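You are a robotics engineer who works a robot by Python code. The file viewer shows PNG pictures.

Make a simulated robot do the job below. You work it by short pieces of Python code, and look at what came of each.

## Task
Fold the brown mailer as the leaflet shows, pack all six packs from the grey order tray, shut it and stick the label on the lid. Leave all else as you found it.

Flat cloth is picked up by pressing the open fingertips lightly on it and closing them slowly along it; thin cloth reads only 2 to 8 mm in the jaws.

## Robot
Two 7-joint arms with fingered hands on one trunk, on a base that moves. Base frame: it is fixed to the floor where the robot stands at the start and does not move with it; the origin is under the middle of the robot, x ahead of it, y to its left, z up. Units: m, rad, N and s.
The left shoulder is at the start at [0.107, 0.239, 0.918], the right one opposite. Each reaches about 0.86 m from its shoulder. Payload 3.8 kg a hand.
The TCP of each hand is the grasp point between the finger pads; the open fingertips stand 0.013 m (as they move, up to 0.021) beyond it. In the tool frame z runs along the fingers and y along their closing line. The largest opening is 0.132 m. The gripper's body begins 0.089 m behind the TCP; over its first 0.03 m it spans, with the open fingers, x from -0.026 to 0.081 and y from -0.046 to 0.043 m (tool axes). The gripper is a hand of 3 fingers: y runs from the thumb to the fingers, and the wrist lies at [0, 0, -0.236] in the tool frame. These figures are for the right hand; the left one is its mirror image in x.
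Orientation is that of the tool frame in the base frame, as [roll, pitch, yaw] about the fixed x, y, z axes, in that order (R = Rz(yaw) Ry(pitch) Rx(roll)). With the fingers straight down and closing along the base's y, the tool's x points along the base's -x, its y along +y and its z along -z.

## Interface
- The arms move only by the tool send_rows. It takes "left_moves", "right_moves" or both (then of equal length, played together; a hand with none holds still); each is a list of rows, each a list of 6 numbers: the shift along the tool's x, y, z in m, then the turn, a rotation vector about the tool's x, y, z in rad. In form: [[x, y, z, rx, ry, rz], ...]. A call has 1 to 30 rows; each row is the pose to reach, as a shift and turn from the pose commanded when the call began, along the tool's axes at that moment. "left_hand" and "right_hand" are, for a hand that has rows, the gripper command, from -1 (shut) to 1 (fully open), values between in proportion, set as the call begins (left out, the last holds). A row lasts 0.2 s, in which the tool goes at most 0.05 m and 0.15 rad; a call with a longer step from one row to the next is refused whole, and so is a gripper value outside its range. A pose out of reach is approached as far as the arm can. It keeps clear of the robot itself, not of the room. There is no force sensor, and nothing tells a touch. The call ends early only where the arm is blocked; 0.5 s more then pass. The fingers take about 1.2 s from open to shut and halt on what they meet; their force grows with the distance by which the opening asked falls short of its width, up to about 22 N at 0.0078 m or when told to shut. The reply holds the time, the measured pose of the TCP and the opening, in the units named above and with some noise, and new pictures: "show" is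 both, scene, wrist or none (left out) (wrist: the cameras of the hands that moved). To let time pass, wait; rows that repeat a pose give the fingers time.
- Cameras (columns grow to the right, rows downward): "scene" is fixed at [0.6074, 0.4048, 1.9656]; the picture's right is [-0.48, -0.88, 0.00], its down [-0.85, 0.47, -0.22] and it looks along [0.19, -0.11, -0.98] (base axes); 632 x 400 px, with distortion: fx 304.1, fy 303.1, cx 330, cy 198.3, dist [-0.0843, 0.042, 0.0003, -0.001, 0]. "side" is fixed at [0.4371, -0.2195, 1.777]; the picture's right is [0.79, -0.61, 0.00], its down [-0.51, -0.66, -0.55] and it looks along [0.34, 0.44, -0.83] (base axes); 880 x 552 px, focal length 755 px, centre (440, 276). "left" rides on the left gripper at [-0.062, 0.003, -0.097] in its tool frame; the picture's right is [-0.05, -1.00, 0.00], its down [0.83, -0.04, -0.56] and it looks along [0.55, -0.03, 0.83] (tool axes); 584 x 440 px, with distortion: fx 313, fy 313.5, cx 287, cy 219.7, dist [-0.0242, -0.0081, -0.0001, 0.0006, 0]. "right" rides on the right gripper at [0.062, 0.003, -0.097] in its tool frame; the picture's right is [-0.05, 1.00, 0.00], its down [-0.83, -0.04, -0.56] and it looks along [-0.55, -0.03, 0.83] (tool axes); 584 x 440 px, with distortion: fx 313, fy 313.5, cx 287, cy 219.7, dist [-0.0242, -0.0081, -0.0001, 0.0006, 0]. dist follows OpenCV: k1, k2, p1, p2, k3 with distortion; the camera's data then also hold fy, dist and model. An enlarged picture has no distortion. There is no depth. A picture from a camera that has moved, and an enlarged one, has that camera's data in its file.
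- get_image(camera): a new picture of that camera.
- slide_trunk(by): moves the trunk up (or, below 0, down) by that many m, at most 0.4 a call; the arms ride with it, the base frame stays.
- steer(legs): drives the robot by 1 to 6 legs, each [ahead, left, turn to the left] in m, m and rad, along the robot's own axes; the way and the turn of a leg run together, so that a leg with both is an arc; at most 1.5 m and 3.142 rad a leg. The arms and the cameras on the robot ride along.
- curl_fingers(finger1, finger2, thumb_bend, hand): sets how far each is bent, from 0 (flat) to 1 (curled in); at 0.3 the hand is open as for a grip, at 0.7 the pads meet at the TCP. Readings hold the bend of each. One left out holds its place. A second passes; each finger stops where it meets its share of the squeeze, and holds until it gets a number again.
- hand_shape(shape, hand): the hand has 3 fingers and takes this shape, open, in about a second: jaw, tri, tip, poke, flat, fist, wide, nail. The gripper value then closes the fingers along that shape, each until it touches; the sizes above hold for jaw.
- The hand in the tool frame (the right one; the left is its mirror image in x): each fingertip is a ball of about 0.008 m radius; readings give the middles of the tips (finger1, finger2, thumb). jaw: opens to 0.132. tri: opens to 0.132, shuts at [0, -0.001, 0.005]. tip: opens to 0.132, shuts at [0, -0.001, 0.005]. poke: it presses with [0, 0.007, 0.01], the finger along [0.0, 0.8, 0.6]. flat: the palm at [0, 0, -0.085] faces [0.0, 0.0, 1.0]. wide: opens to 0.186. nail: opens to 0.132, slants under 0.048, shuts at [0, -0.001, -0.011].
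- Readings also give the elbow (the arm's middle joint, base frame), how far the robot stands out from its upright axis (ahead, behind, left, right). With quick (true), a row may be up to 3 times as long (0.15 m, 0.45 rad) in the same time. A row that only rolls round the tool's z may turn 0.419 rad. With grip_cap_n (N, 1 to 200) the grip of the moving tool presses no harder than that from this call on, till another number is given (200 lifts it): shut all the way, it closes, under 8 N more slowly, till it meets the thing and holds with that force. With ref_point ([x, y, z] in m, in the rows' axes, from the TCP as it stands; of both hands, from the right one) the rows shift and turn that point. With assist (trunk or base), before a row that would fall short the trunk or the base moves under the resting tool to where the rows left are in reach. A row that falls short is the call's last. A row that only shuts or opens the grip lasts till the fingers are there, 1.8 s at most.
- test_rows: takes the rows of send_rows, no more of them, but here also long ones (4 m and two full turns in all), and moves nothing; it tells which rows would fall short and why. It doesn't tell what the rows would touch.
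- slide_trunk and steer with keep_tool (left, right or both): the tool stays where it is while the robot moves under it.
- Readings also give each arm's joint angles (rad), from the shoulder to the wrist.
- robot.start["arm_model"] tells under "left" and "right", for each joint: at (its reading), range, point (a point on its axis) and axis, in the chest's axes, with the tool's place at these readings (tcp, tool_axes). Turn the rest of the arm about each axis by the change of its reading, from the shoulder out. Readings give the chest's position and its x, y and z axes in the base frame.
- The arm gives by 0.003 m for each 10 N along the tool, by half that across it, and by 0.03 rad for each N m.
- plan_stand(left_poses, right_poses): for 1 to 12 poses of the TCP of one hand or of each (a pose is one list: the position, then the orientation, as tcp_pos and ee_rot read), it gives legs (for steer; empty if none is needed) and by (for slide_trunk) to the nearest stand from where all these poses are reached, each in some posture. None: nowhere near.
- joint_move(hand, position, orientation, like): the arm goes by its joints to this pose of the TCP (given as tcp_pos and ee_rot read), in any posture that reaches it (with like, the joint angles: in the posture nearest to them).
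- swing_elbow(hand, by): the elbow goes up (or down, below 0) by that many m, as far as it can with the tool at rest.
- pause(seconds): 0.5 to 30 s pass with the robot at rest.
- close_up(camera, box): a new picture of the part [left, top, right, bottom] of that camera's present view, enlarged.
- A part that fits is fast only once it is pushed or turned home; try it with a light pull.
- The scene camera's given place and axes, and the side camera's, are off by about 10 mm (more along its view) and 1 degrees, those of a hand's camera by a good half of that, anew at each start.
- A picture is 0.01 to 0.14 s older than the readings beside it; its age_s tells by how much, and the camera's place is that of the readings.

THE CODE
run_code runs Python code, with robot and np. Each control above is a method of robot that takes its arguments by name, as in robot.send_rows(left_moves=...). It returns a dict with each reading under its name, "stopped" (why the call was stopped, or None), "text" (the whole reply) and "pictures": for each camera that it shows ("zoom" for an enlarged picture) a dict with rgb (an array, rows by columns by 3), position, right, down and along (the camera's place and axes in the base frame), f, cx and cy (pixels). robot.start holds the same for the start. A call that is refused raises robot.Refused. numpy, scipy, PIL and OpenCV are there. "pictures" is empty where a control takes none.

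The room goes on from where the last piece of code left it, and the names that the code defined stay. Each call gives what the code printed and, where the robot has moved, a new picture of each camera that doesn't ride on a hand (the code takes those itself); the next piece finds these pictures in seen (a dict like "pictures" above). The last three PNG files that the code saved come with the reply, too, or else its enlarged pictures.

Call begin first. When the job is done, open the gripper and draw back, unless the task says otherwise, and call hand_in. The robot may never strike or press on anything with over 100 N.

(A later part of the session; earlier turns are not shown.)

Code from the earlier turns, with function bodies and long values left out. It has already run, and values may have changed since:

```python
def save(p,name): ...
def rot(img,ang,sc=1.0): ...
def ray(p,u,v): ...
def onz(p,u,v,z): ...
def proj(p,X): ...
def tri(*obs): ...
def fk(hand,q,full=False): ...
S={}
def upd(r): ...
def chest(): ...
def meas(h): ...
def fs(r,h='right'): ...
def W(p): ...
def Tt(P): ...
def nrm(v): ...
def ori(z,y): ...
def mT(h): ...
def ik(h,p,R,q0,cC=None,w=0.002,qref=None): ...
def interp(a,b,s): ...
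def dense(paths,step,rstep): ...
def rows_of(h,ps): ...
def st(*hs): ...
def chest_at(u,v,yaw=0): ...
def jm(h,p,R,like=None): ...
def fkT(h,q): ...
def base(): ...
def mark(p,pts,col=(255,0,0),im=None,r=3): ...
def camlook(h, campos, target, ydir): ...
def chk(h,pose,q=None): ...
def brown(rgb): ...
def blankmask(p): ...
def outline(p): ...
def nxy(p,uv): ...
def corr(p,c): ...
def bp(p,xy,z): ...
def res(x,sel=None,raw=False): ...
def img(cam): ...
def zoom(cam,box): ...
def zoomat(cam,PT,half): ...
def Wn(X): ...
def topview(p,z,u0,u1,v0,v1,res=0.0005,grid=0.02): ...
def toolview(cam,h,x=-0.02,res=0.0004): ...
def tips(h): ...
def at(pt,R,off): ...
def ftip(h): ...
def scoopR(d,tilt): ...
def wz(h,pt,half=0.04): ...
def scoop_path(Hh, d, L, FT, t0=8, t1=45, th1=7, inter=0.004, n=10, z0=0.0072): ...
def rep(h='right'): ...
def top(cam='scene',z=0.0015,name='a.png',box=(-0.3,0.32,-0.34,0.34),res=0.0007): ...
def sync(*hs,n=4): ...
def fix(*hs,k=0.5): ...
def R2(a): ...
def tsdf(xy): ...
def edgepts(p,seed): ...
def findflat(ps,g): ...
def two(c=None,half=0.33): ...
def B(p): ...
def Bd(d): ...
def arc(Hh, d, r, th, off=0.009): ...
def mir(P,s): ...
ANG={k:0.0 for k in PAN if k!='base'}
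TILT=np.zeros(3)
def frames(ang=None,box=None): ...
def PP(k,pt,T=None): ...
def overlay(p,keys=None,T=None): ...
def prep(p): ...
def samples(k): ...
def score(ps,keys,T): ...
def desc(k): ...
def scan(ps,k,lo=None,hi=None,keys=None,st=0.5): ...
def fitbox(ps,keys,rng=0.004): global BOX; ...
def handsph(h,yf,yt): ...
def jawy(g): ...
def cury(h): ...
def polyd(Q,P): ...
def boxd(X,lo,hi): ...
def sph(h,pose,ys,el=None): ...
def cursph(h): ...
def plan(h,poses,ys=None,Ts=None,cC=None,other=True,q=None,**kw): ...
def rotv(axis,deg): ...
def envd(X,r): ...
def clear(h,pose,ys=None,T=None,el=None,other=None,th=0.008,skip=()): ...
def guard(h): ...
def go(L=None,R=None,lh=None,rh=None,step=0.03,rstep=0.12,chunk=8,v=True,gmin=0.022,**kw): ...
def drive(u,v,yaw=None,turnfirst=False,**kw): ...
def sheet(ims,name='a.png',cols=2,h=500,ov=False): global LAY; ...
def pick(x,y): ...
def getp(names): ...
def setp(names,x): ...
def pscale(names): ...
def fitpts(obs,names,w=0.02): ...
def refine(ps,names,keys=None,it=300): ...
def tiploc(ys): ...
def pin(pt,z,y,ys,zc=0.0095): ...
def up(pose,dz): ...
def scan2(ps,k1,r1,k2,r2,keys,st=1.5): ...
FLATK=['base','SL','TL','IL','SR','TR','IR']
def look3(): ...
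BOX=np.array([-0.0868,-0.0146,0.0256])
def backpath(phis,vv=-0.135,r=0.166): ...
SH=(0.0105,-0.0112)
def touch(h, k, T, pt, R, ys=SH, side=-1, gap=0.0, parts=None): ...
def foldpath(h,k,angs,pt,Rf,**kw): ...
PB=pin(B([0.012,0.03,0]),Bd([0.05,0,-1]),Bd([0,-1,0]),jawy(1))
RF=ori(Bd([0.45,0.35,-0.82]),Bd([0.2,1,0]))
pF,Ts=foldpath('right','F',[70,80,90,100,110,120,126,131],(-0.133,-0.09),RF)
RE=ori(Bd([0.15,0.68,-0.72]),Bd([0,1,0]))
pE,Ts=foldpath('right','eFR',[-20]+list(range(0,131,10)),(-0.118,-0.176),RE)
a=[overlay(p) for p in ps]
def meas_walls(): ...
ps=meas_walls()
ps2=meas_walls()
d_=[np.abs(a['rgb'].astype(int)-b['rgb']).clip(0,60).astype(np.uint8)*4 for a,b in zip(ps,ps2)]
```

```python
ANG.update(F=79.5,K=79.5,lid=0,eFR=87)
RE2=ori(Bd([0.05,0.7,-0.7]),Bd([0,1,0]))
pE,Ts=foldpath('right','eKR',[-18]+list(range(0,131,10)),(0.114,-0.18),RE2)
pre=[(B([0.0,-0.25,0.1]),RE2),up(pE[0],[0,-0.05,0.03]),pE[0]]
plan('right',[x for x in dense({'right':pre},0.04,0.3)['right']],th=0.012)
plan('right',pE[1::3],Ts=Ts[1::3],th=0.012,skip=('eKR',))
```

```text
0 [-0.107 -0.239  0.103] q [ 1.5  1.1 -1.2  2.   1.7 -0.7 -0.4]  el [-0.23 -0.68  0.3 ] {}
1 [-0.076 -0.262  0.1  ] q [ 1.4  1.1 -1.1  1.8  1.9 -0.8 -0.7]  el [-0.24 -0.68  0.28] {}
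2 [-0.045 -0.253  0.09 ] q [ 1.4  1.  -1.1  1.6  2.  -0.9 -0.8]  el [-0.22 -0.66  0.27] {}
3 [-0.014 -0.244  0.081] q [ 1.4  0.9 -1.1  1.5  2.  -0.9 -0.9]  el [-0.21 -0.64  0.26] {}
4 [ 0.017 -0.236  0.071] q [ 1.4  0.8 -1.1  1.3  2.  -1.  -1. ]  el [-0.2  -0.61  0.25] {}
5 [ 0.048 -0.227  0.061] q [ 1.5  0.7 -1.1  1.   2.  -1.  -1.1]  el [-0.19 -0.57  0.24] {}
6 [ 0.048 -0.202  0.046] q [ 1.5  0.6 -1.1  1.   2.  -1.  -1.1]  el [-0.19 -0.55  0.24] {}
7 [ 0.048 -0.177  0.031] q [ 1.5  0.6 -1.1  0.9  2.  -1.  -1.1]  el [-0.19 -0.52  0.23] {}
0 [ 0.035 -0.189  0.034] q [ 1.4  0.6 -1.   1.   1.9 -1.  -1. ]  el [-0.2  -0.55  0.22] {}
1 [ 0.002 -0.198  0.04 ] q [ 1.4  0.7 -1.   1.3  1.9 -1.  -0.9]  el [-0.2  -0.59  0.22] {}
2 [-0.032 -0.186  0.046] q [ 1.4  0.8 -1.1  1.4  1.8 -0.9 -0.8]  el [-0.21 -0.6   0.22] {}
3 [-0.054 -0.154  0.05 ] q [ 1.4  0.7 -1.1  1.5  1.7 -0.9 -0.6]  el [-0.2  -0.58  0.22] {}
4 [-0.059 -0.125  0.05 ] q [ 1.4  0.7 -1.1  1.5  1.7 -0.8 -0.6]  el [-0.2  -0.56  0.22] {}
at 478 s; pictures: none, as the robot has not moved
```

```python
go(R=pre); fix('right')
go(R=pE[1:],step=0.012)
ps=two(B([0.03,-0.1,0.03]),0.14)+[img('right')]; fitbox(two(B([0,0,0.03]),0.25),FLATK,0.003); scan(ps,'K',68,92,keys=['K','lid','wR']); scan(ps,'eKR',100,145); a=[overlay(p) for p in ps]
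go(R=[pE[11],pE[9],up(pE[7],[0,-0.01,0.0]),up(pE[7],[-0.02,-0.04,0.06])],step=0.015,v=False); upd(robot.pause(seconds=1))
meas_walls()
ps=two(B([0.0,-0.1,0.03]),0.14)+[img('right')]; scan(ps,'eKR',60,110); scan(ps,'eFR',70,110); sheet(a+[overlay(p) for p in ps],cols=3,h=400)
```

```text
R p [ 0.0456 -0.1757  0.0293] err [-2.1471  1.1169 -2.0128] rerr [ 0.001  0.001 -0.001] w 0.0043 q [1.477, 0.571, -1.175, 0.899, 2.059, -0.969, -1.14] elb [-0.19 -0.53  0.23]
R p [-0.0576 -0.116   0.053 ] err [-0.8573 -1.0123  2.9629] rerr [-0.002  0.002 -0.001] w 0.0041 q [1.538, 0.672, -1.325, 1.424, 1.848, -0.716, -0.627] elb [-0.19 -0.55  0.26]
BOX [-0.0925 -0.0114  0.0216] 55.1
K 78.0 q 11.3/5.5; eKR 132.5 q 5.2/2.4; F 78.5 q 19.4/9.8; K 76.5 q 13.2/6.3; lid -3.0 q 33.4/11.6; 
eKR 85.0 q 10.1/2.7; eFR 84.0 q 9.7/2.3;
at 491 s; pictures: scene, side, a.png
```

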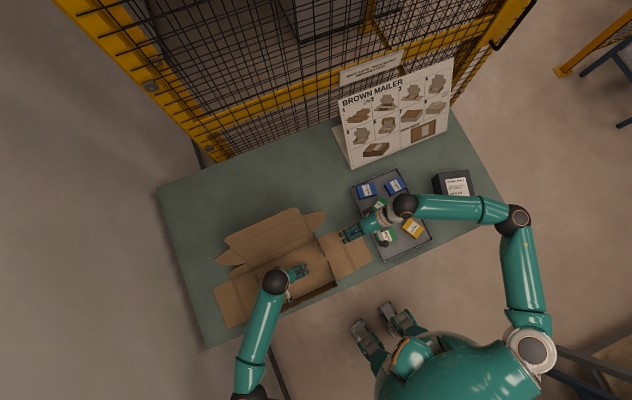

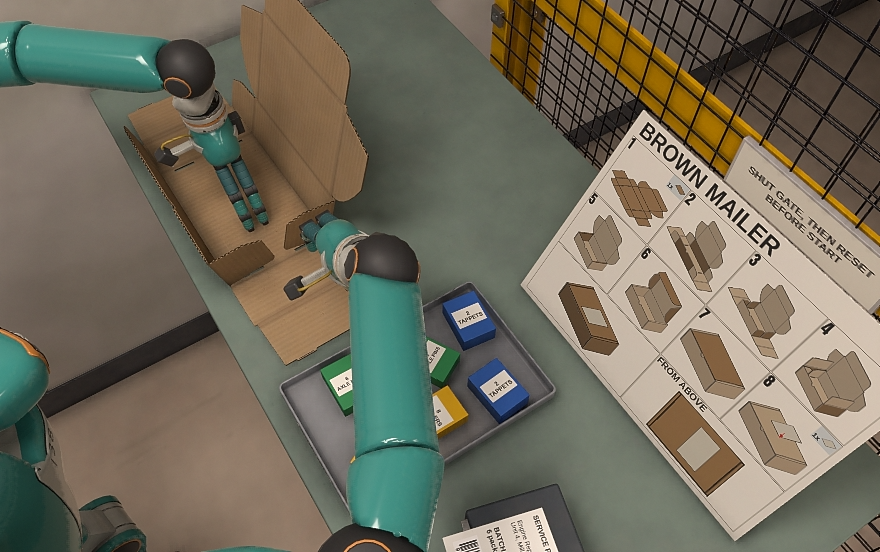

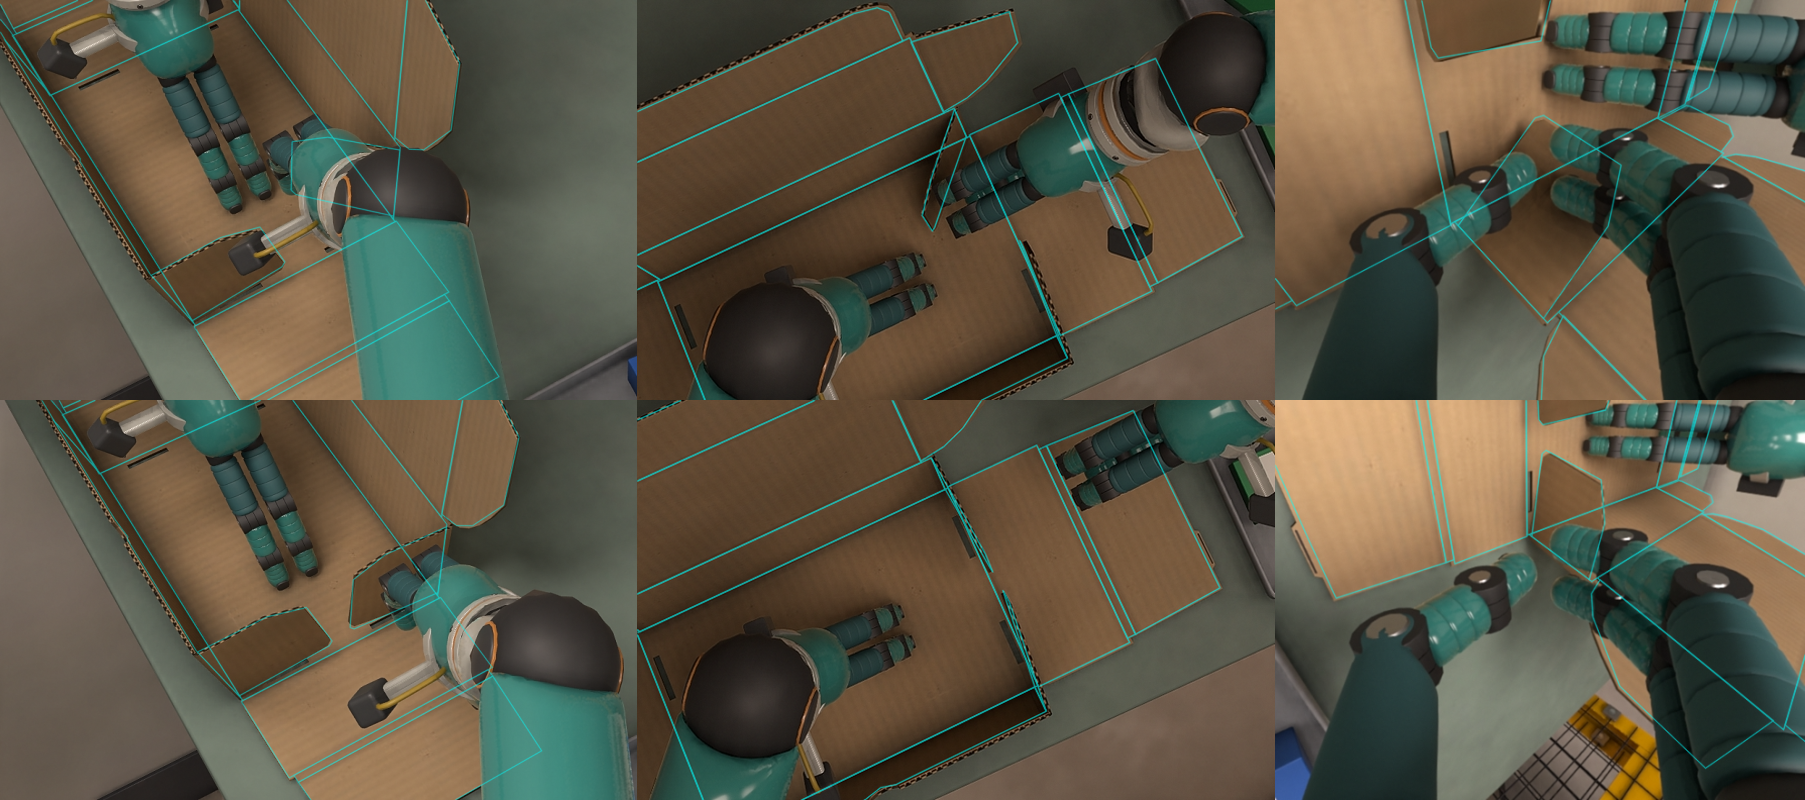

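```python
PR=pin(B([0.0,-0.033,0]),Bd([0.05,0.05,-1]),Bd([0,1,0]),jawy(0.6)); oR=sph('right',PR,jawy(0.6))
REL=ori(Bd([0.2,-0.52,-0.83]),Bd([0,-1,0])); REL2=ori(Bd([0.12,-0.53,-0.84]),Bd([0,-1,0]))
pF,TF=foldpath('left','eFL',[-20,30,80,130],(-0.116,0.176),REL)
pK,TK=foldpath('left','eKL',[-18,10,50,90,130],(0.112,0.18),REL2)
for stn in [(-0.53,-0.25,0.1)]:
    cC=chest_at(*stn); print(stn)
    plan('right',[up(PR,0.1),PR],jawy(0.6),cC=cC,other=False,th=0.015,skip=('table','base'))
    plan('left',pF,SH,Ts=TF,cC=cC,other=oR,th=0.025,skip=('eFL',))
    plan('left',pK,SH,Ts=TK,cC=cC,other=oR,th=0.025,skip=('eKL',))
```

```text
(-0.53, -0.25, 0.1)
0 [-0.092 -0.044  0.114] q [ 2.1  0.2 -1.5  1.1  1.9 -1.4 -0.2]  el [-0.18 -0.34  0.38] {}
1 [-0.092 -0.044  0.014] q [ 1.9  0.1 -1.6  1.1  1.8 -1.3 -0.2]  el [-0.18 -0.33  0.32] {}
0 [-0.217  0.155  0.035] q [ 1.1  2.  -1.4  2.   2.4 -0.8 -1.9]  el [-0.52  0.3   0.39] {'ttip>table': 18, 'tD>table': 23}
1 [-0.18   0.171  0.043] q [ 1.2  1.9 -1.4  1.9  2.4 -0.9 -1.8]  el [-0.5   0.31  0.37] {'arm>wall': 24, 'ttip>SL': 24, 'ttip>TL': 24}
2 [-0.135  0.147  0.052] q [ 1.3  1.7 -1.4  1.8  2.3 -0.9 -1.7]  el [-0.46  0.31  0.36] {'arm>wall': 23}
3 [-0.123  0.1    0.054] q [ 1.3  1.7 -1.4  1.9  2.2 -0.8 -1.5]  el [-0.44  0.3   0.35] {'arm>wall': 25}
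0 [0.036 0.161 0.027] q [ 1.2  1.  -0.7  0.8  1.8 -1.5 -1.7]  el [-0.29  0.22  0.23] {'ftip>table': 18, 'ttip>table': 9, 'tM>table': 21, 'tD>table': 14, 'fM>wL': 10, 'palm>wL': 7, 'fP>wL': 8}
1 [0.016 0.179 0.031] q [ 1.2  1.1 -0.7  0.8  1.8 -1.5 -1.7]  el [-0.31  0.24  0.23] {'ftip>table': 22, 'ttip>table': 14, 'tD>table': 18, 'wrist>wall': 17, 'fM>wL': 18, 'fP>wL': 18}
2 [-0.032  0.179  0.043] q [ 1.   1.2 -0.7  1.2  1.9 -1.5 -1.6]  el [-0.36  0.27  0.24] {'wrist>wall': 19, 'ttip>SL': 23, 'ttip>TL': 23, 'ttip>IL': 24}
3 [-0.066  0.138  0.051] q [ 0.9  1.3 -0.6  1.5  2.  -1.4 -1.4]  el [-0.4   0.29  0.25] {}
4 [-0.066  0.093  0.051] q [ 0.9  1.3 -0.6  1.6  1.9 -1.3 -1.3]  el [-0.39  0.29  0.24] {}
at 491 s; pictures: none, as the robot has not moved
```

```python
REL=ori(Bd([0.12,-0.45,-0.88]),Bd([0,-1,0]))
pF,TF=foldpath('left','eFL',[-20,30,80,130],(-0.116,0.176),REL)
for stn in [(-0.60,-0.30,0.145)]:
    cC=chest_at(*stn); print(stn)
    plan('right',[up(PR,0.1),PR],jawy(0.6),cC=cC,other=False,th=0.015,skip=('table','base'))
    plan('left',pF,SH,Ts=TF,cC=cC,other=oR,th=0.03,skip=('eFL','table','SL','TL','IL'))
for stn in [(-0.54,-0.29,0.08)]:
    cC=chest_at(*stn); print(stn)
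    plan('right',[PR],jawy(0.6),cC=cC,other=False,th=0.015,skip=('table','base'))
    plan('left',pK,SH,Ts=TK,cC=cC,other=oR,th=0.025,skip=('eKL','table','SL','TL','IL'))
```

```text
(-0.6, -0.3, 0.145)
0 [-0.092 -0.044  0.114] q [ 2.1 -0.2 -1.4  0.2  1.8 -1.5 -0.6] E0.010 el [-0.31 -0.28  0.33] {}
1 [-0.092 -0.044  0.014] q [ 1.9 -0.2 -1.5  0.2  1.8 -1.4 -0.6] E0.011 el [-0.31 -0.28  0.28] {}
0 [-0.217  0.155  0.035] q [ 0.9  1.6 -0.8  1.6  2.1 -1.2 -1.6]  el [-0.54  0.26  0.3 ] {'fM>F': 25, 'fD>F': 25}
1 [-0.183  0.173  0.042] q [ 1.   1.5 -0.9  1.4  2.1 -1.3 -1.6]  el [-0.51  0.26  0.29] {}
2 [-0.135  0.15   0.052] q [ 1.1  1.3 -0.9  1.3  2.  -1.4 -1.6]  el [-0.46  0.24  0.27] {}
3 [-0.123  0.1    0.054] q [ 1.2  1.3 -0.9  1.4  2.  -1.3 -1.4]  el [-0.45  0.23  0.27] {}
(-0.54, -0.29, 0.08)
0 [-0.092 -0.044  0.014] q [ 1.9 -0.1 -1.5  0.7  1.8 -1.4 -0.3]  el [-0.22 -0.32  0.3 ] {}
0 [0.036 0.161 0.027] q [ 1.4  0.9 -0.8  0.3  1.8 -1.6 -2. ]  el [-0.25  0.14  0.25] {'fM>wL': 10, 'palm>wL': 7, 'fP>wL': 8}
1 [0.016 0.179 0.031] q [ 1.3  1.  -0.7  0.5  1.8 -1.6 -2. ]  el [-0.28  0.17  0.25] {'wrist>wall': 17, 'fM>wL': 18, 'fP>wL': 18}
2 [-0.032  0.179  0.043] q [ 1.   1.2 -0.7  1.   1.9 -1.5 -1.8]  el [-0.35  0.23  0.24] {'wrist>wall': 19}
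3 [-0.066  0.138  0.051] q [ 0.9  1.3 -0.6  1.3  2.  -1.4 -1.6]  el [-0.4   0.25  0.25] {}
4 [-0.066  0.093  0.051] q [ 0.9  1.3 -0.6  1.5  2.  -1.4 -1.4]  el [-0.39  0.25  0.25] {}
at 491 s; pictures: none, as the robot has not moved
```

```python
go(L=up(PB,0.12),step=0.02); fix('left')
go(L=(np.array([-0.17,0.12,0.15]),REL),lh=-0.93,grip_cap_n=10)
go(R=(np.array([-0.13,-0.2,0.16]),ori([0.2,0.3,-1],[0,1,0])),rh=0.6)
drive(-0.57,-0.29,0.15)
PR=pin(B([0.005,-0.033,0]),Bd([0.2,0.0,-1]),Bd([0,1,0]),jawy(0.6))
plan('right',[up(PR,0.12),up(PR,0.06),PR],jawy(0.6),th=0.015,skip=('table','base'))
go(R=up(PR,0.12)); fix('right'); go(R=up(PR,0.02),v=False); fix('right'); go(R=up(PR,-0.0045),step=0.006); print(tips('right'))
ps=two(B([0,0,0.03]),0.25); fitbox(ps,FLATK,0.002); scan(ps,'F',70,90,keys=['F','eFL'])
pE,Ts=foldpath('left','eFL',[-20]+list(range(0,131,10))+[133],(-0.116,0.176),REL)
pre=[up(pE[0],[-0.01,0,0.1]),pE[0]]
plan('left',pre+pE[2::4],SH,Ts=[frames()]*2+Ts[2::4],th=0.02,skip=('eFL','table','SL','TL','IL'))
```

```text
L p [-0.0885  0.0168  0.1375] err [0.7816 2.808  3.2009] rerr [-0.001  0.001  0.001] w 0.1317 q [1.534, 1.035, -0.983, 1.548, 1.567, -1.733, -0.916] elb [-0.34  0.18  0.31]
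L p [-0.17    0.1179  0.1495] err [ 0.0148 -2.1242 -0.5   ] rerr [ 0.002 -0.004  0.003] w 0.0641 q [1.098, 1.522, -0.696, 1.644, 2.059, -1.447, -1.309] elb [-0.49  0.27  0.32]
R p [-0.1292 -0.2013  0.1583] err [ 0.8013 -1.2874 -1.7   ] rerr [-0.005 -0.002  0.001] w 0.1053 q [1.972, 0.846, -1.428, 1.866, 1.662, -1.183, 0.009] elb [-0.21 -0.56  0.41]
stopped None base [-0.5702 -0.2882  0.151 ] [0.504, 0.28, 0.596, 0.398]
L p [-0.1534  0.1105  0.1496] err [0. 0. 0.] rerr [0. 0. 0.] w 0.0041 q [1.101, 1.522, -0.696, 1.644, 2.056, -1.449, -1.307] elb [-0.48  0.27  0.32]
R p [-0.1137 -0.2094  0.159 ] err [0. 0. 0.] rerr [-0. -0. -0.] w 0.1052 q [1.97, 0.848, -1.428, 1.864, 1.663, -1.182, 0.003] elb [-0.19 -0.57  0.4 ]
0 [-0.087 -0.044  0.135] q [ 2.1  0.1 -1.5  0.9  1.7 -1.4 -0.2]  el [-0.23 -0.33  0.37] {}
1 [-0.087 -0.044  0.075] q [ 2.   0.1 -1.5  0.9  1.7 -1.4 -0.2]  el [-0.23 -0.33  0.34] {}
2 [-0.087 -0.044  0.015] q [ 1.9  0.  -1.6  0.9  1.6 -1.3 -0.2]  el [-0.23 -0.33  0.31] {}
R p [-0.0857 -0.0431  0.1367] err [1.1491 1.2252 1.5988] rerr [ 0.001  0.    -0.002] w 0.1052 q [2.091, 0.082, -1.473, 0.852, 1.728, -1.447, -0.253] elb [-0.23 -0.33  0.37]
R p [-0.0875 -0.0451  0.0166] err [-0.6869 -0.7418  5.9988] rerr [-0.002 -0.001 -0.005] w 0.1051 q [1.901, 0.007, -1.576, 0.85, 1.616, -1.281, -0.204] elb [-0.23 -0.33  0.31]
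[[-0.1004  0.0154  0.0111]
 [-0.0766  0.0159  0.0155]
 [-0.0854 -0.1077  0.0114]]
BOX [-0.0922 -0.014   0.0208] 54.0
F 78.0 q 12.3/8.1; 0 [-0.227  0.152  0.135] q [ 0.9  1.8 -0.8  1.8  2.3 -1.3 -1.5]  el [-0.56  0.27  0.37] {}
1 [-0.217  0.152  0.035] q [ 0.8  1.7 -0.8  1.7  2.2 -1.1 -1.6]  el [-0.54  0.28  0.32] {}
2 [-0.2    0.166  0.038] q [ 0.9  1.6 -0.8  1.6  2.1 -1.2 -1.6]  el [-0.52  0.28  0.31] {}
3 [-0.162  0.168  0.046] q [ 1.   1.5 -0.9  1.5  2.1 -1.3 -1.6]  el [-0.49  0.27  0.29] {}
4 [-0.129  0.136  0.053] q [ 1.1  1.4 -0.9  1.5  2.  -1.3 -1.5]  el [-0.46  0.26  0.28] {}
5 [-0.123  0.097  0.055] q [ 1.1  1.4 -0.9  1.6  2.  -1.3 -1.4]  el [-0.45  0.26  0.28] {}
at 501 s; pictures: scene, side, 614_zoom.png, 615_zoom.png
```

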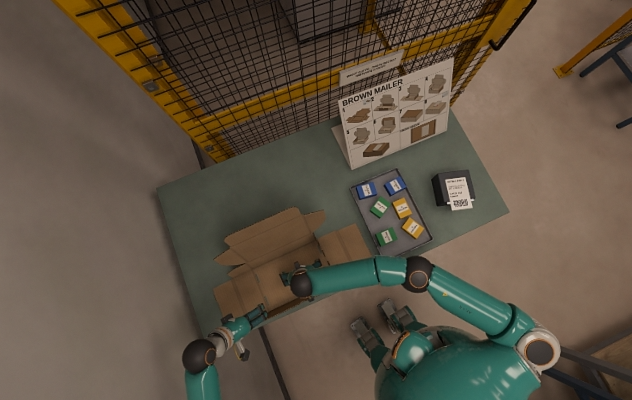

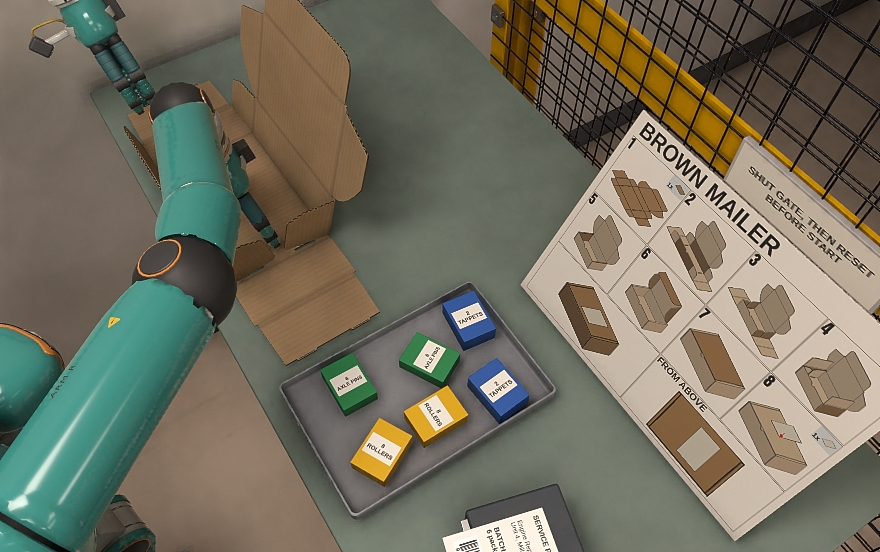

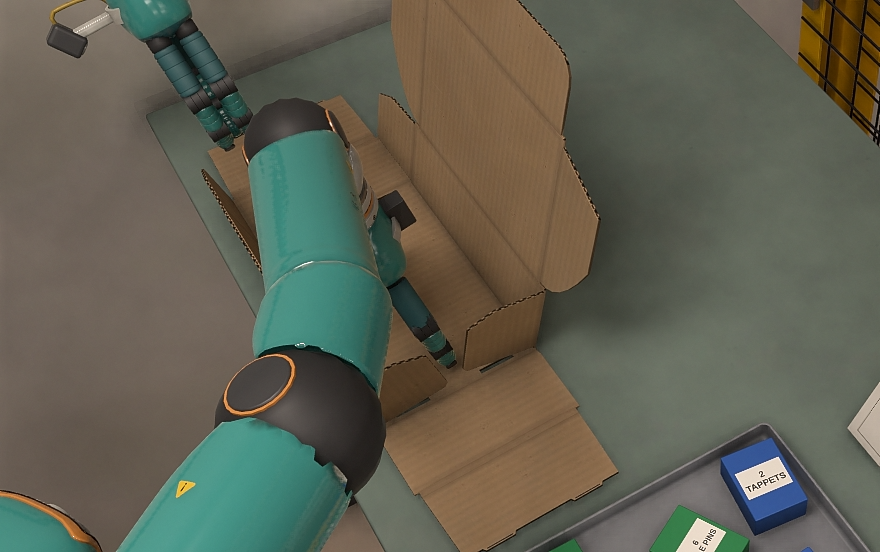

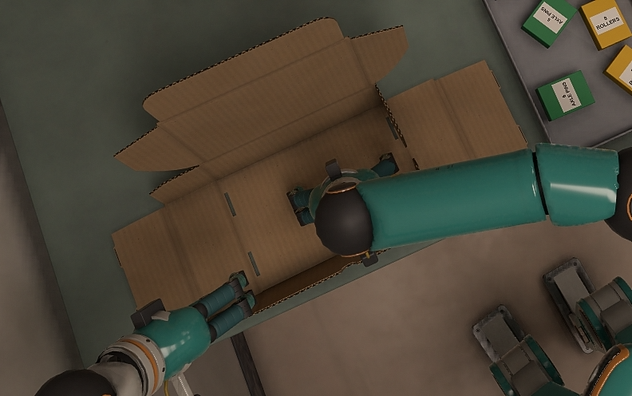

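```python
go(L=pre,chunk=4); fix('left')
go(L=pE[1:],step=0.012,chunk=6)
ps=[zoomat('scene',B([-0.03,0.1,0.03]),0.14),img('left')]; fitbox(two(B([0,0,0.03]),0.25),FLATK,0.003); scan(ps,'eFL',100,145); a=[overlay(p) for p in ps]
go(L=[pE[11],pE[9],up(pE[7],[0,0.005,0.0]),up(pE[7],[0.02,0.0,0.07])],step=0.015,v=False,chunk=4); upd(robot.pause(seconds=1))
meas_walls()
ps=[zoomat('scene',B([-0.0,0.1,0.03]),0.14),img('left')]; scan(ps,'eFL',60,110); sheet(a+[overlay(p) for p in ps],cols=2,h=400)
```

```text
L p [-0.2163  0.1521  0.0345] err [ 0.758  -0.249  -0.2699] rerr [ 0.003 -0.001 -0.   ] w 0.0041 q [0.712, 1.66, -0.717, 1.742, 2.119, -1.141, -1.574] elb [-0.54  0.28  0.31]
L p [-0.1258  0.0941  0.0561] err [-2.3066  0.1778  1.6879] rerr [ 0.001 -0.002 -0.   ] w 0.0042 q [1.026, 1.358, -0.792, 1.576, 1.922, -1.302, -1.351] elb [-0.45  0.26  0.27]
BOX [-0.0918 -0.0136  0.0182] 53.1
eFL 136.5 q 6.7/2.4; F 80.0 q 11.5/5.1; K 76.5 q 23.6/15.4; lid -2.5 q 36.3/12.7; 
eFL 95.5 q 7.7/2.0;
at 515 s; pictures: scene, side, a.png
```

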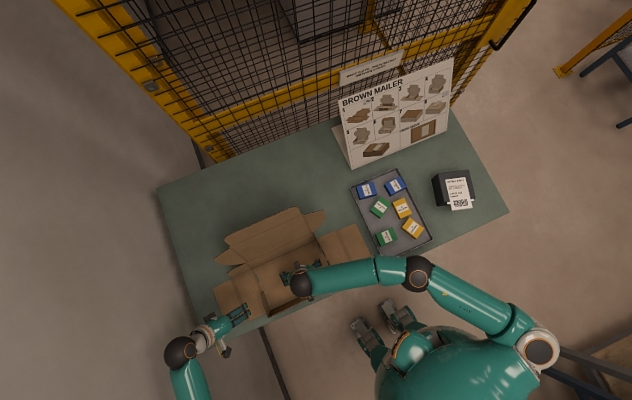

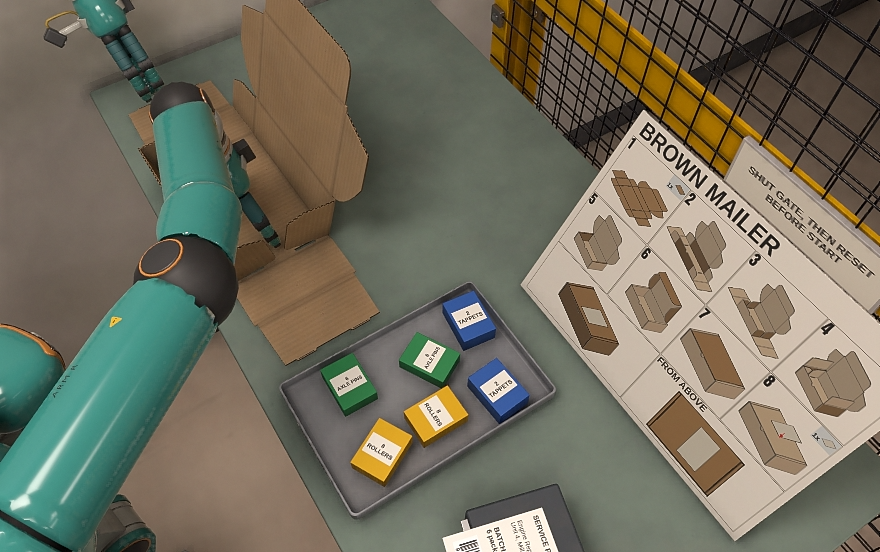

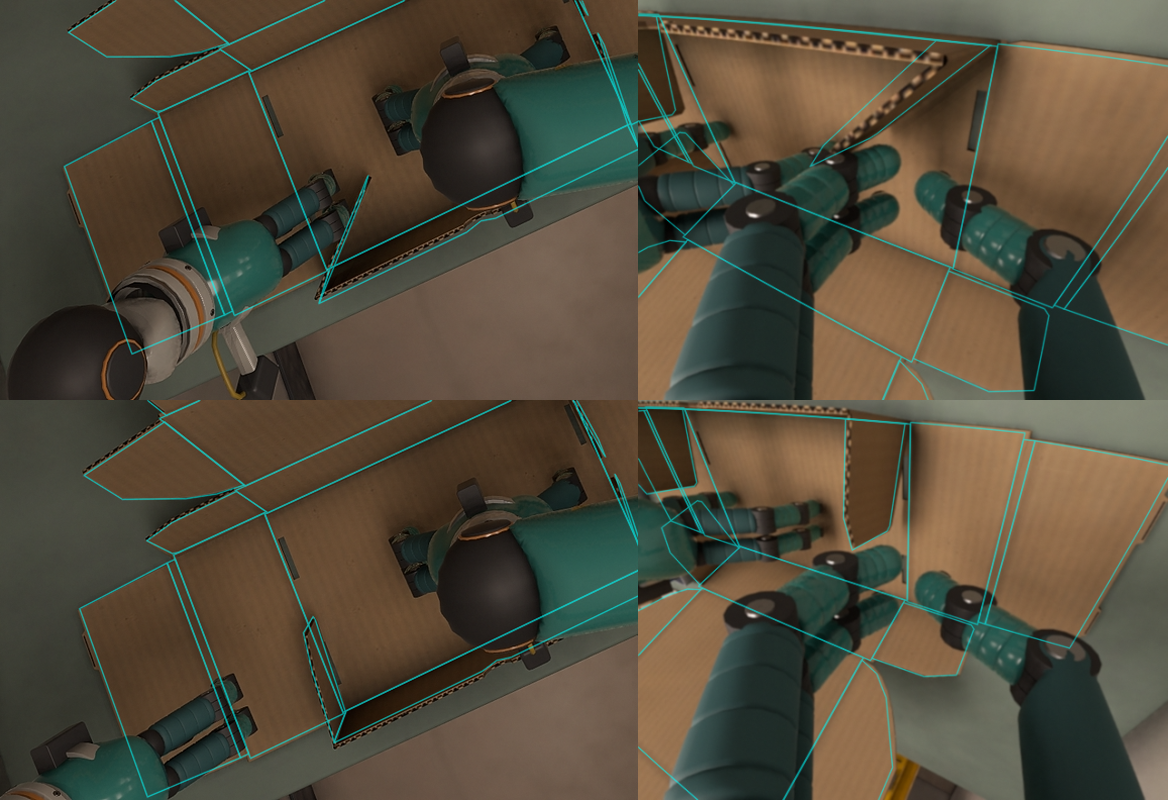

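```python
go(L=(B([-0.01,0.17,0.13]),REL2),chunk=4)
go(R=up(PR,0.006),v=False)
drive(-0.535,-0.29,0.09,keep_tool='right')
go(R=up(PR,-0.004),step=0.006)
ps=two(B([0,0,0.03]),0.25); fitbox(ps,FLATK,0.002)
REL2=ori(Bd([0.14,-0.50,-0.85]),Bd([0,-1,0]))
pE,Ts=foldpath('left','eKL',[-16]+list(range(0,131,10)),(0.112,0.183),REL2)
Rv=ori(Bd([0.14,-0.25,-0.95]),Bd([0,-1,0]))
pre=[(B([0.03,0.235,0.09]),Rv),(B([0.075,0.24,0.05]),Rv),(B([0.125,0.235,0.035]),Rv),(B([0.135,0.205,0.03]),ori(Bd([0.14,-0.42,-0.89]),Bd([0,-1,0]))),pE[0]]
plan('left',dense({'left':pre},0.025,0.3)['left'],SH,th=0.02,skip=('table','SL','TL','IL'))
plan('left',pE[1::3],SH,Ts=Ts[1::3],th=0.02,skip=('eKL','table','SL','TL','IL'))
```

```text
L p [-0.1047  0.1568  0.1299] err [ 0.1378  0.5577 -0.1   ] rerr [-0.002  0.001  0.001] w 0.0047 q [1.175, 1.356, -0.759, 1.241, 2.063, -1.552, -1.557] elb [-0.43  0.25  0.29]
stopped None base [-0.5289 -0.2858  0.091 ] [0.555, 0.28, 0.582, 0.319]
L p [-0.0455  0.1271  0.1295] err [0. 0. 0.] rerr [-0. -0. -0.] w 0.0047 q [1.173, 1.358, -0.757, 1.243, 2.063, -1.55, -1.555] elb [-0.37  0.24  0.29]
R p [-0.0876 -0.0453  0.0196] err [0. 0. 0.] rerr [-0.  0. -0.] w 0.1037 q [1.944, -0.037, -1.567, 0.939, 1.613, -1.281, -0.129] elb [-0.21 -0.34  0.31]
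R p [-0.0869 -0.0425  0.0158] err [-0.1071  1.8183  4.6988] rerr [-0.002 -0.001  0.001] w 0.1043 q [1.936, -0.052, -1.571, 0.913, 1.607, -1.281, -0.14] elb [-0.21 -0.33  0.31]
BOX [-0.0917 -0.0139  0.0185] 51.6
0 [-0.05   0.146  0.122] q [ 1.2  1.4 -0.8  1.2  2.  -1.5 -1.6]  el [-0.37  0.24  0.29] {}
1 [-0.054  0.165  0.114] q [ 1.2  1.4 -0.8  1.3  2.  -1.5 -1.6]  el [-0.38  0.25  0.3 ] {}
2 [-0.058  0.184  0.106] q [ 1.1  1.4 -0.8  1.3  1.9 -1.5 -1.6]  el [-0.39  0.25  0.3 ] {}
3 [-0.062  0.203  0.098] q [ 1.1  1.5 -0.8  1.3  1.9 -1.5 -1.6]  el [-0.39  0.25  0.3 ] {}
4 [-0.066  0.222  0.09 ] q [ 1.1  1.5 -0.8  1.3  1.9 -1.5 -1.6]  el [-0.4   0.25  0.3 ] {}
5 [-0.051  0.224  0.077] q [ 1.1  1.4 -0.8  1.2  1.8 -1.5 -1.6]  el [-0.38  0.25  0.29] {}
6 [-0.036  0.225  0.063] q [ 1.2  1.4 -0.9  1.1  1.8 -1.5 -1.6]  el [-0.37  0.24  0.28] {}
7 [-0.021  0.227  0.05 ] q [ 1.2  1.3 -0.9  1.   1.8 -1.5 -1.7]  el [-0.35  0.23  0.28] {'fM>eKL': 19, 'fD>eKL': 15}
8 [-0.004  0.226  0.045] q [ 1.2  1.2 -0.9  0.9  1.7 -1.5 -1.7]  el [-0.33  0.22  0.27] {'fM>eKL': 15, 'fD>eKL': 13}
9 [0.012 0.225 0.04 ] q [ 1.3  1.1 -0.9  0.8  1.7 -1.5 -1.8]  el [-0.31  0.2   0.27] {'fM>eKL': 7, 'fD>eKL': 8}
10 [0.029 0.223 0.035] q [ 1.3  1.1 -0.9  0.6  1.7 -1.5 -1.8]  el [-0.29  0.18  0.27] {'fM>eKL': 13, 'fD>eKL': 16}
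11 [0.034 0.208 0.032] q [ 1.4  1.  -0.9  0.5  1.7 -1.5 -1.9]  el [-0.27  0.16  0.26] {'fM>eKL': 13, 'fD>eKL': 16}
12 [0.039 0.194 0.03 ] q [ 1.4  0.9 -0.9  0.2  1.8 -1.6 -2.1]  el [-0.25  0.13  0.27] {'fM>eKL': 15}
13 [0.039 0.178 0.028] q [ 1.4  0.9 -0.9  0.4  1.8 -1.6 -2. ]  el [-0.26  0.15  0.26] {'fM>eKL': 11, 'fD>eKL': 19, 'fP>eKL': 17, 'fM>wL': 19, 'palm>wL': 18, 'fP>wL': 19}
14 [0.038 0.163 0.027] q [ 1.3  1.  -0.8  0.5  1.8 -1.6 -1.9]  el [-0.27  0.16  0.25] {'fM>eKL': 9, 'fD>eKL': 18, 'fP>eKL': 14, 'fM>wL': 11, 'palm>wL': 8, 'fP>wL': 10}
0 [0.027 0.174 0.029] q [ 1.3  1.  -0.9  0.5  1.9 -1.5 -1.9]  el [-0.28  0.17  0.25] {'fM>wL': 15, 'palm>wL': 20, 'fP>wL': 16}
1 [-0.007  0.185  0.037] q [ 1.2  1.2 -0.8  0.8  2.  -1.5 -1.8]  el [-0.33  0.21  0.25] {'wrist>wall': 19}
2 [-0.044  0.172  0.046] q [ 1.   1.3 -0.8  1.1  2.  -1.4 -1.7]  el [-0.37  0.24  0.26] {}
3 [-0.068  0.136  0.052] q [ 1.   1.4 -0.8  1.4  2.1 -1.3 -1.6]  el [-0.4   0.25  0.27] {}
4 [-0.071  0.101  0.053] q [ 1.   1.4 -0.8  1.5  2.  -1.3 -1.5]  el [-0.4   0.25  0.28] {'ftip>eFL': 17, 'fD>eFL': 19}
at 520 s; pictures: scene, side, 640_zoom.png, 641_zoom.png
```

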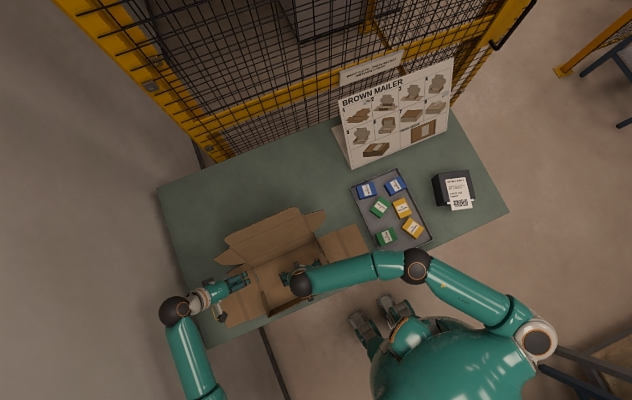

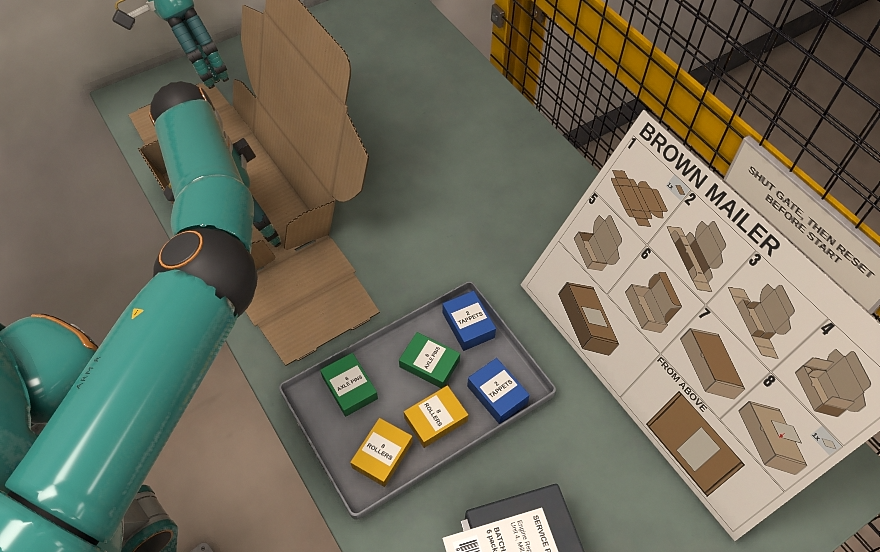

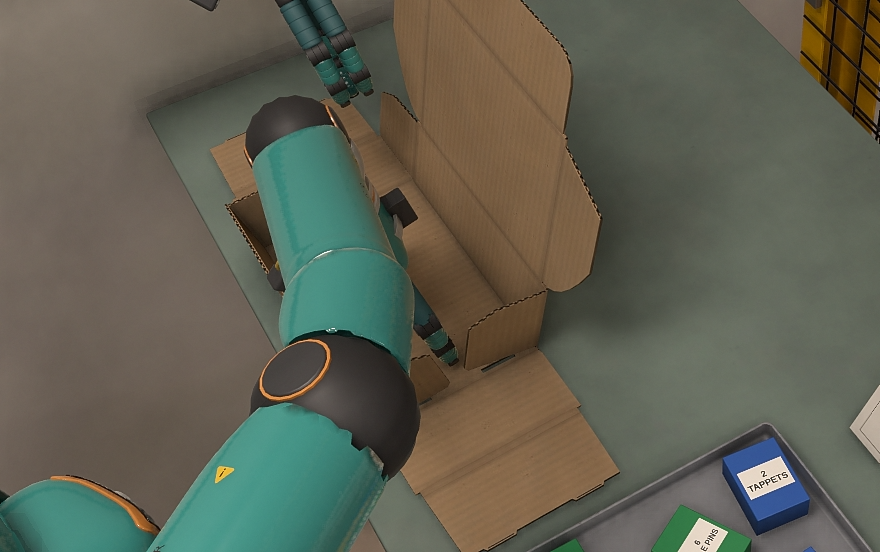

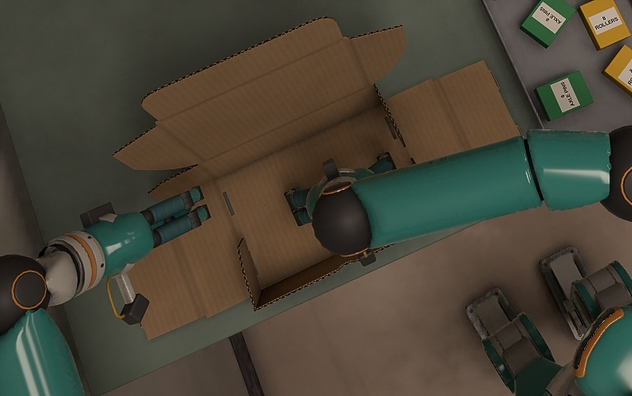

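```python
pE,Ts=foldpath('left','eKL',[-9]+list(range(0,121,10))+[128],(0.112,0.181),REL2)
Rv=ori(Bd([0.18,-0.28,-0.94]),Bd([0,-1,0]))
pre=[(B([0.03,0.235,0.09]),Rv),(B([0.075,0.24,0.05]),Rv),(B([0.122,0.232,0.033]),Rv),(B([0.128,0.205,0.03]),ori(Bd([0.16,-0.40,-0.9]),Bd([0,-1,0]))),pE[0]]
go(L=pre,step=0.02,chunk=4,gmin=0.012); fix('left')
go(L=pE[1:],step=0.012,chunk=6,gmin=0.012)
ps=[zoomat('scene',B([0.03,0.1,0.03]),0.14),img('left')]; fitbox(two(B([0,0,0.03]),0.25),FLATK,0.003); scan(ps,'eKL',100,145); a=[overlay(p) for p in ps]
go(L=[pE[11],pE[9],up(pE[7],[-0.005,0.0,0.0]),up(pE[7],[-0.05,0.0,0.08])],step=0.015,v=False,chunk=4,gmin=0.012); upd(robot.pause(seconds=1))
meas_walls()
ps=[zoomat('scene',B([-0.0,0.1,0.03]),0.14),img('left')]; scan(ps,'eKL',60,110); scan(ps,'eFL'); sheet(a+[overlay(p) for p in ps],cols=2,h=400)
```

```text
L p [0.0343 0.1628 0.0293] err [ 0.8846 -2.9209  1.7292] rerr [ 0.001 -0.002 -0.   ] w 0.0047 q [1.286, 0.979, -0.773, 0.548, 1.812, -1.557, -1.902] elb [-0.28  0.17  0.24]
L p [-0.0674  0.092   0.0519] err [-0.7165 -0.5172 -0.0307] rerr [-0.002  0.004  0.001] w 0.0042 q [0.93, 1.381, -0.705, 1.515, 1.979, -1.286, -1.433] elb [-0.4   0.25  0.26]
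BOX [-0.0919 -0.0137  0.0197] 57.1
eKL 129.0 q 4.6/1.7; F 80.0 q 15.8/8.7; K 75.5 q 20.9/14.7; lid 1.0 q 29.7/12.2; 
eKL 86.5 q 6.7/2.0; eFL 95.5 q 6.9/3.0;
at 538 s; pictures: scene, side, a.png
```

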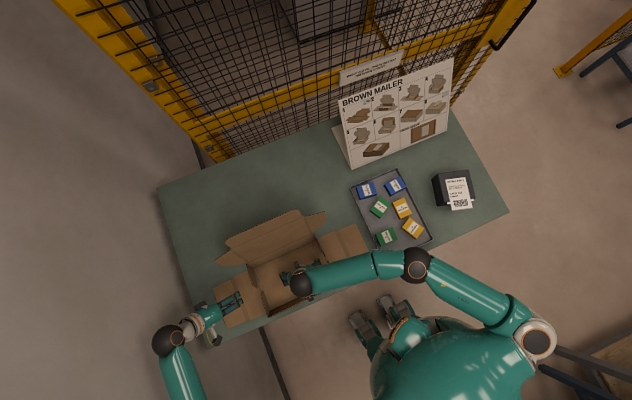

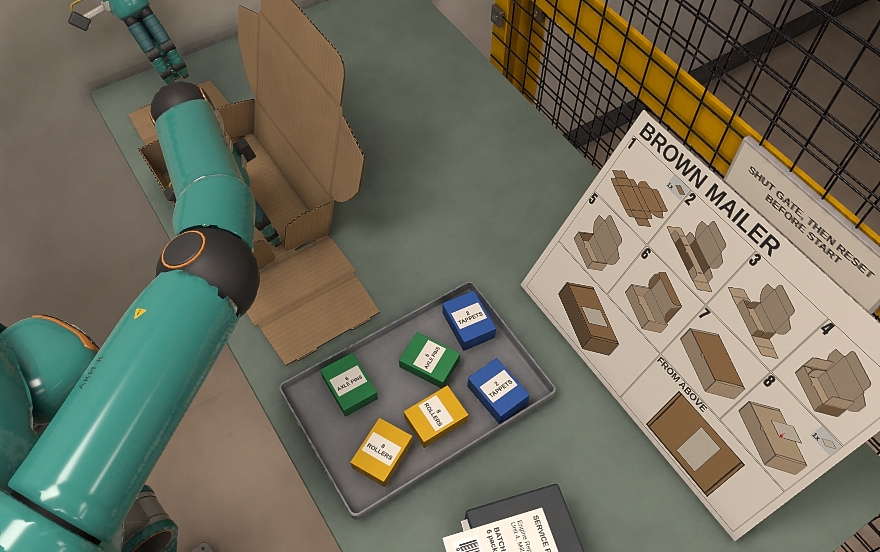

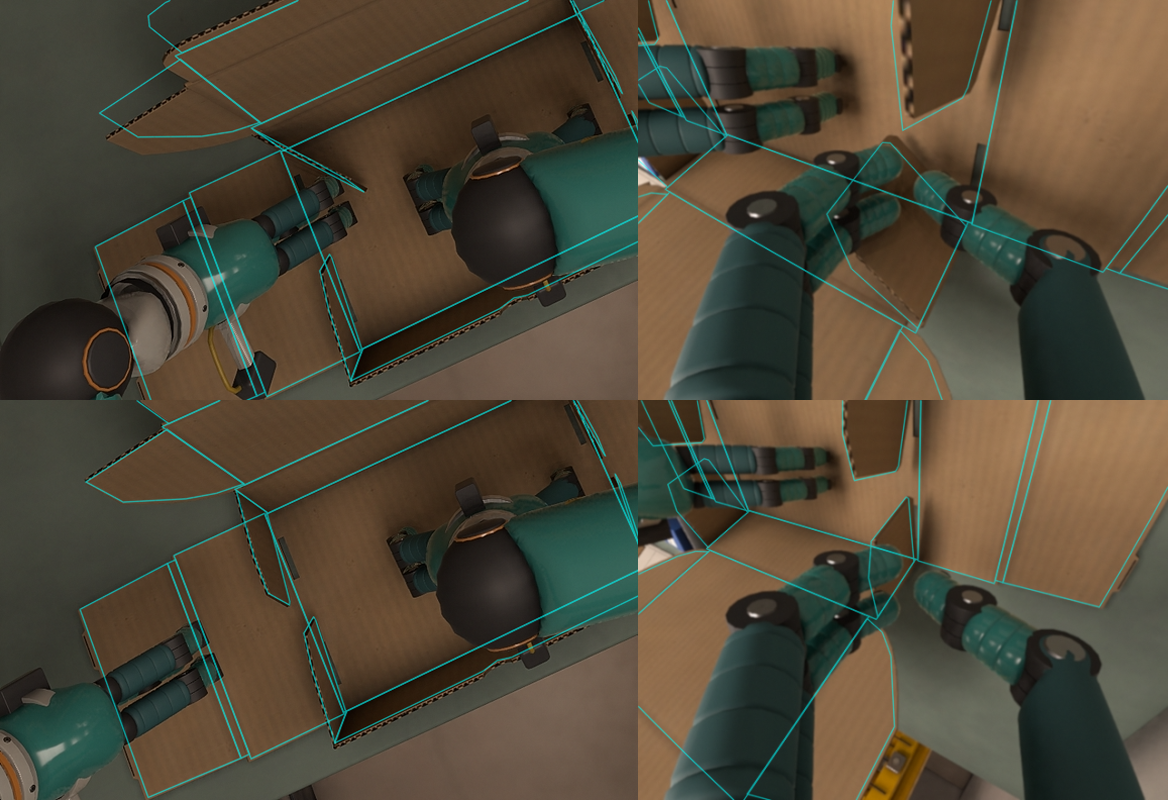

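```python
ANG.update(F=80,K=75.5,lid=0,eFL=95,eKL=86.5,eFR=84,eKR=85)
go(R=up(PR,0.13),step=0.02); fix('right')
go(R=(np.array([-0.1,-0.25,0.17]),ori([0.1,0.6,-0.8],[0,1,0])),rh=-0.85); upd(robot.pause(seconds=1))
r=upd(robot.curl_fingers(finger1=0.3,finger2=0.3,hand='right')); r=upd(robot.pause(seconds=2)); fs(r); TT=np.array(S['right_fingertips'][2]); TT[0]=0
go(L=(np.array([-0.12,0.07,0.15]),ori([0.1,-0.2,-1],[0.7,-0.7,0])),lh=-0.3,chunk=4)
drive(-0.59,-0.28,0.18)
RLp=ori(Bd([0.15,-0.08,-1]),Bd([1,0,0])); g=PP('F',[-0.0785-0.056,0.03])
plan('left',[(g+[0,0,0.08],RLp),(g,RLp),(g+[0.02,0.04,0.05],RLp)],jawy(-0.3),th=0.02)
```

```text
R p [-0.0848 -0.043   0.1468] err [2.0457 1.3034 1.6988] rerr [0.004 0.    0.006] w 0.1058 q [2.121, 0.024, -1.414, 0.899, 1.707, -1.473, -0.202] elb [-0.21 -0.34  0.38]
R p [-0.0999 -0.251   0.1729] err [ 0.1341 -1.0268  2.9   ] rerr [-0.005 -0.001 -0.004] w 0.0174 q [1.7, 1.079, -1.208, 2.044, 1.724, -0.941, -0.173] elb [-0.19 -0.68  0.35]
None fingers [0.33, 0.33, 0.67] [[0.012, 0.0689, 0.0055], [-0.0121, 0.0682, 0.0057], [0.0004, -0.0144, 0.0036]] 0.0685
L p [-0.1207  0.0707  0.1518] err [-0.6979  0.6798  1.8   ] rerr [ 0.005 -0.002  0.   ] w 0.0445 q [1.237, 1.545, -0.763, 1.883, 1.843, -1.532, -0.178] elb [-0.4   0.25  0.33]
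stopped None base [-0.589  -0.2839  0.173 ] [0.495, 0.28, 0.599, 0.483]
L p [-0.2143  0.11    0.1528] err [0. 0. 0.] rerr [ 0.  0. -0.] w 0.0445 q [1.237, 1.545, -0.763, 1.881, 1.845, -1.532, -0.182] elb [-0.51  0.27  0.33]
R p [-0.1655 -0.2092  0.1728] err [0. 0. 0.] rerr [-0. -0.  0.] w 0.0738 q [1.709, 1.08, -1.203, 2.046, 1.728, -0.946, -0.168] elb [-0.22 -0.65  0.35]
0 [-0.181  0.015  0.136] q [ 1.4  1.3 -0.9  2.   1.6 -1.6  0.9]  el [-0.43  0.24  0.31] {}
1 [-0.181  0.015  0.056] q [ 1.3  1.2 -1.   2.   1.5 -1.5  0.9]  el [-0.43  0.24  0.28] {}
2 [-0.161  0.055  0.106] q [ 1.3  1.3 -0.9  1.9  1.6 -1.5  0.7]  el [-0.44  0.24  0.3 ] {'ttip>F': 17}
at 552 s; pictures: scene, side
```

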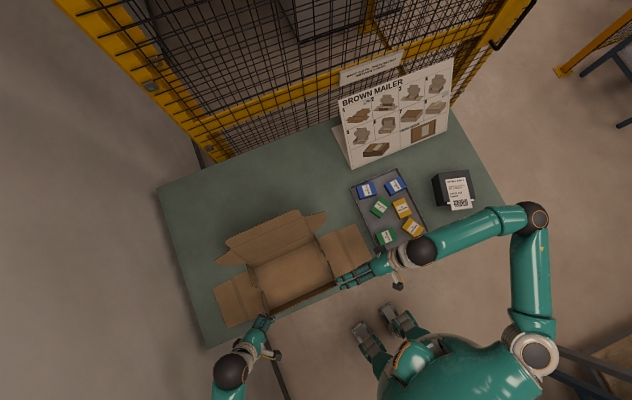

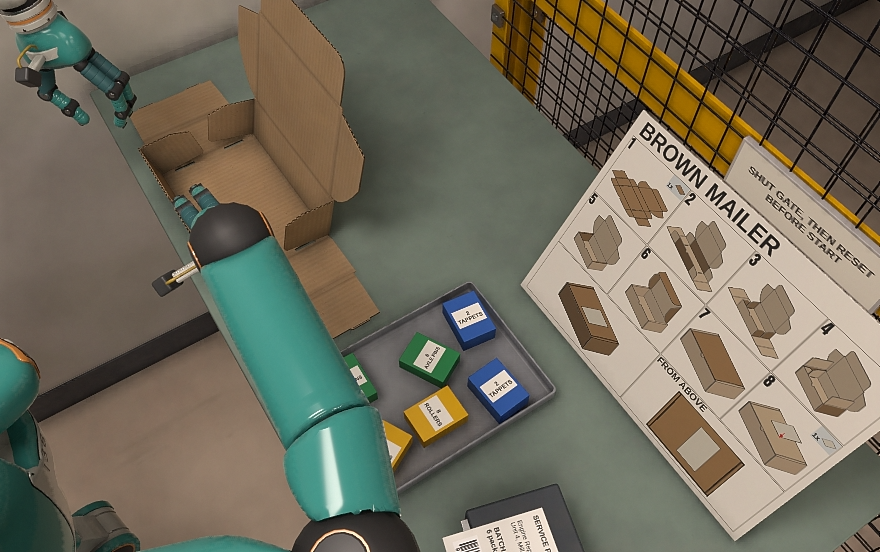

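```python
go(R=(np.array([-0.12,-0.33,0.17]),ori([0.05,0.7,-0.7],[0,1,0])))
go(L=(g+[0,0,0.08],RLp),chunk=4); fix('left')
go(L=(g,RLp),step=0.015)
go(L=[(g,RLp)]*2,lh=-1,grip_cap_n=16); r=upd(robot.pause(seconds=1)); fs(r,'left')
go(L=[(g+[0.01,0,0.025],RLp),(g+[0.024,0,0.05],RLp),(g+[0.024,0.045,0.05],RLp)],step=0.008)
BOX0=BOX.copy(); BOX=BOX+[0.004,0.045,0]; TILT[:]=[0,0.31,0.024]
ps=two(B([0.02,0,0.08]),0.27)+[img('right')]
refine(ps,['u','v','yaw','roll','pitch','z'],FLATK); sheet(ps,ov=True)
```

```text
R p [-0.1199 -0.331   0.1708] err [ 0.1046 -0.9695  0.8   ] rerr [ 0.    -0.005  0.001] w 0.0738 q [1.421, 1.438, -1.051, 2.018, 2.079, -0.867, -0.651] elb [-0.3  -0.75  0.33]
L p [-0.1801  0.0144  0.1365] err [ 0.5695 -0.1083  0.3508] rerr [ 0.003 -0.002  0.003] w 0.0445 q [1.414, 1.265, -0.878, 1.983, 1.621, -1.604, 0.897] elb [-0.43  0.24  0.31]
L p [-0.1809  0.0136  0.0542] err [-0.1666 -0.8752 -1.9492] rerr [ 0.003 -0.001  0.001] w 0.0445 q [1.279, 1.241, -0.965, 2.004, 1.473, -1.456, 0.892] elb [-0.43  0.24  0.28]
L p [-0.1807  0.0138  0.0546] err [ 0.0239 -0.7582 -1.5492] rerr [ 0.003 -0.003  0.001] w 0.0005 q [1.279, 1.243, -0.965, 2.005, 1.473, -1.456, 0.892] elb [-0.43  0.24  0.28]
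None jaw [0.71, 0.71, 0.69] [[-0.0122, 0.0055, 0.005], [0.0112, 0.0057, 0.0048], [-0.0001, -0.0096, 0.0026]] 0.0002
L p [-0.1576  0.0609  0.1023] err [-0.8886  1.4263 -3.8492] rerr [ 0.003 -0.001  0.001] w 0.0001 q [1.332, 1.293, -0.901, 1.859, 1.576, -1.529, 0.719] elb [-0.44  0.24  0.3 ]
{'u': -0.086, 'v': 0.0311, 'yaw': 0.0013, 'roll': -0.0005, 'pitch': 0.3087, 'z': 0.0253} 87.9
at 565 s; pictures: scene, side, a.png
```

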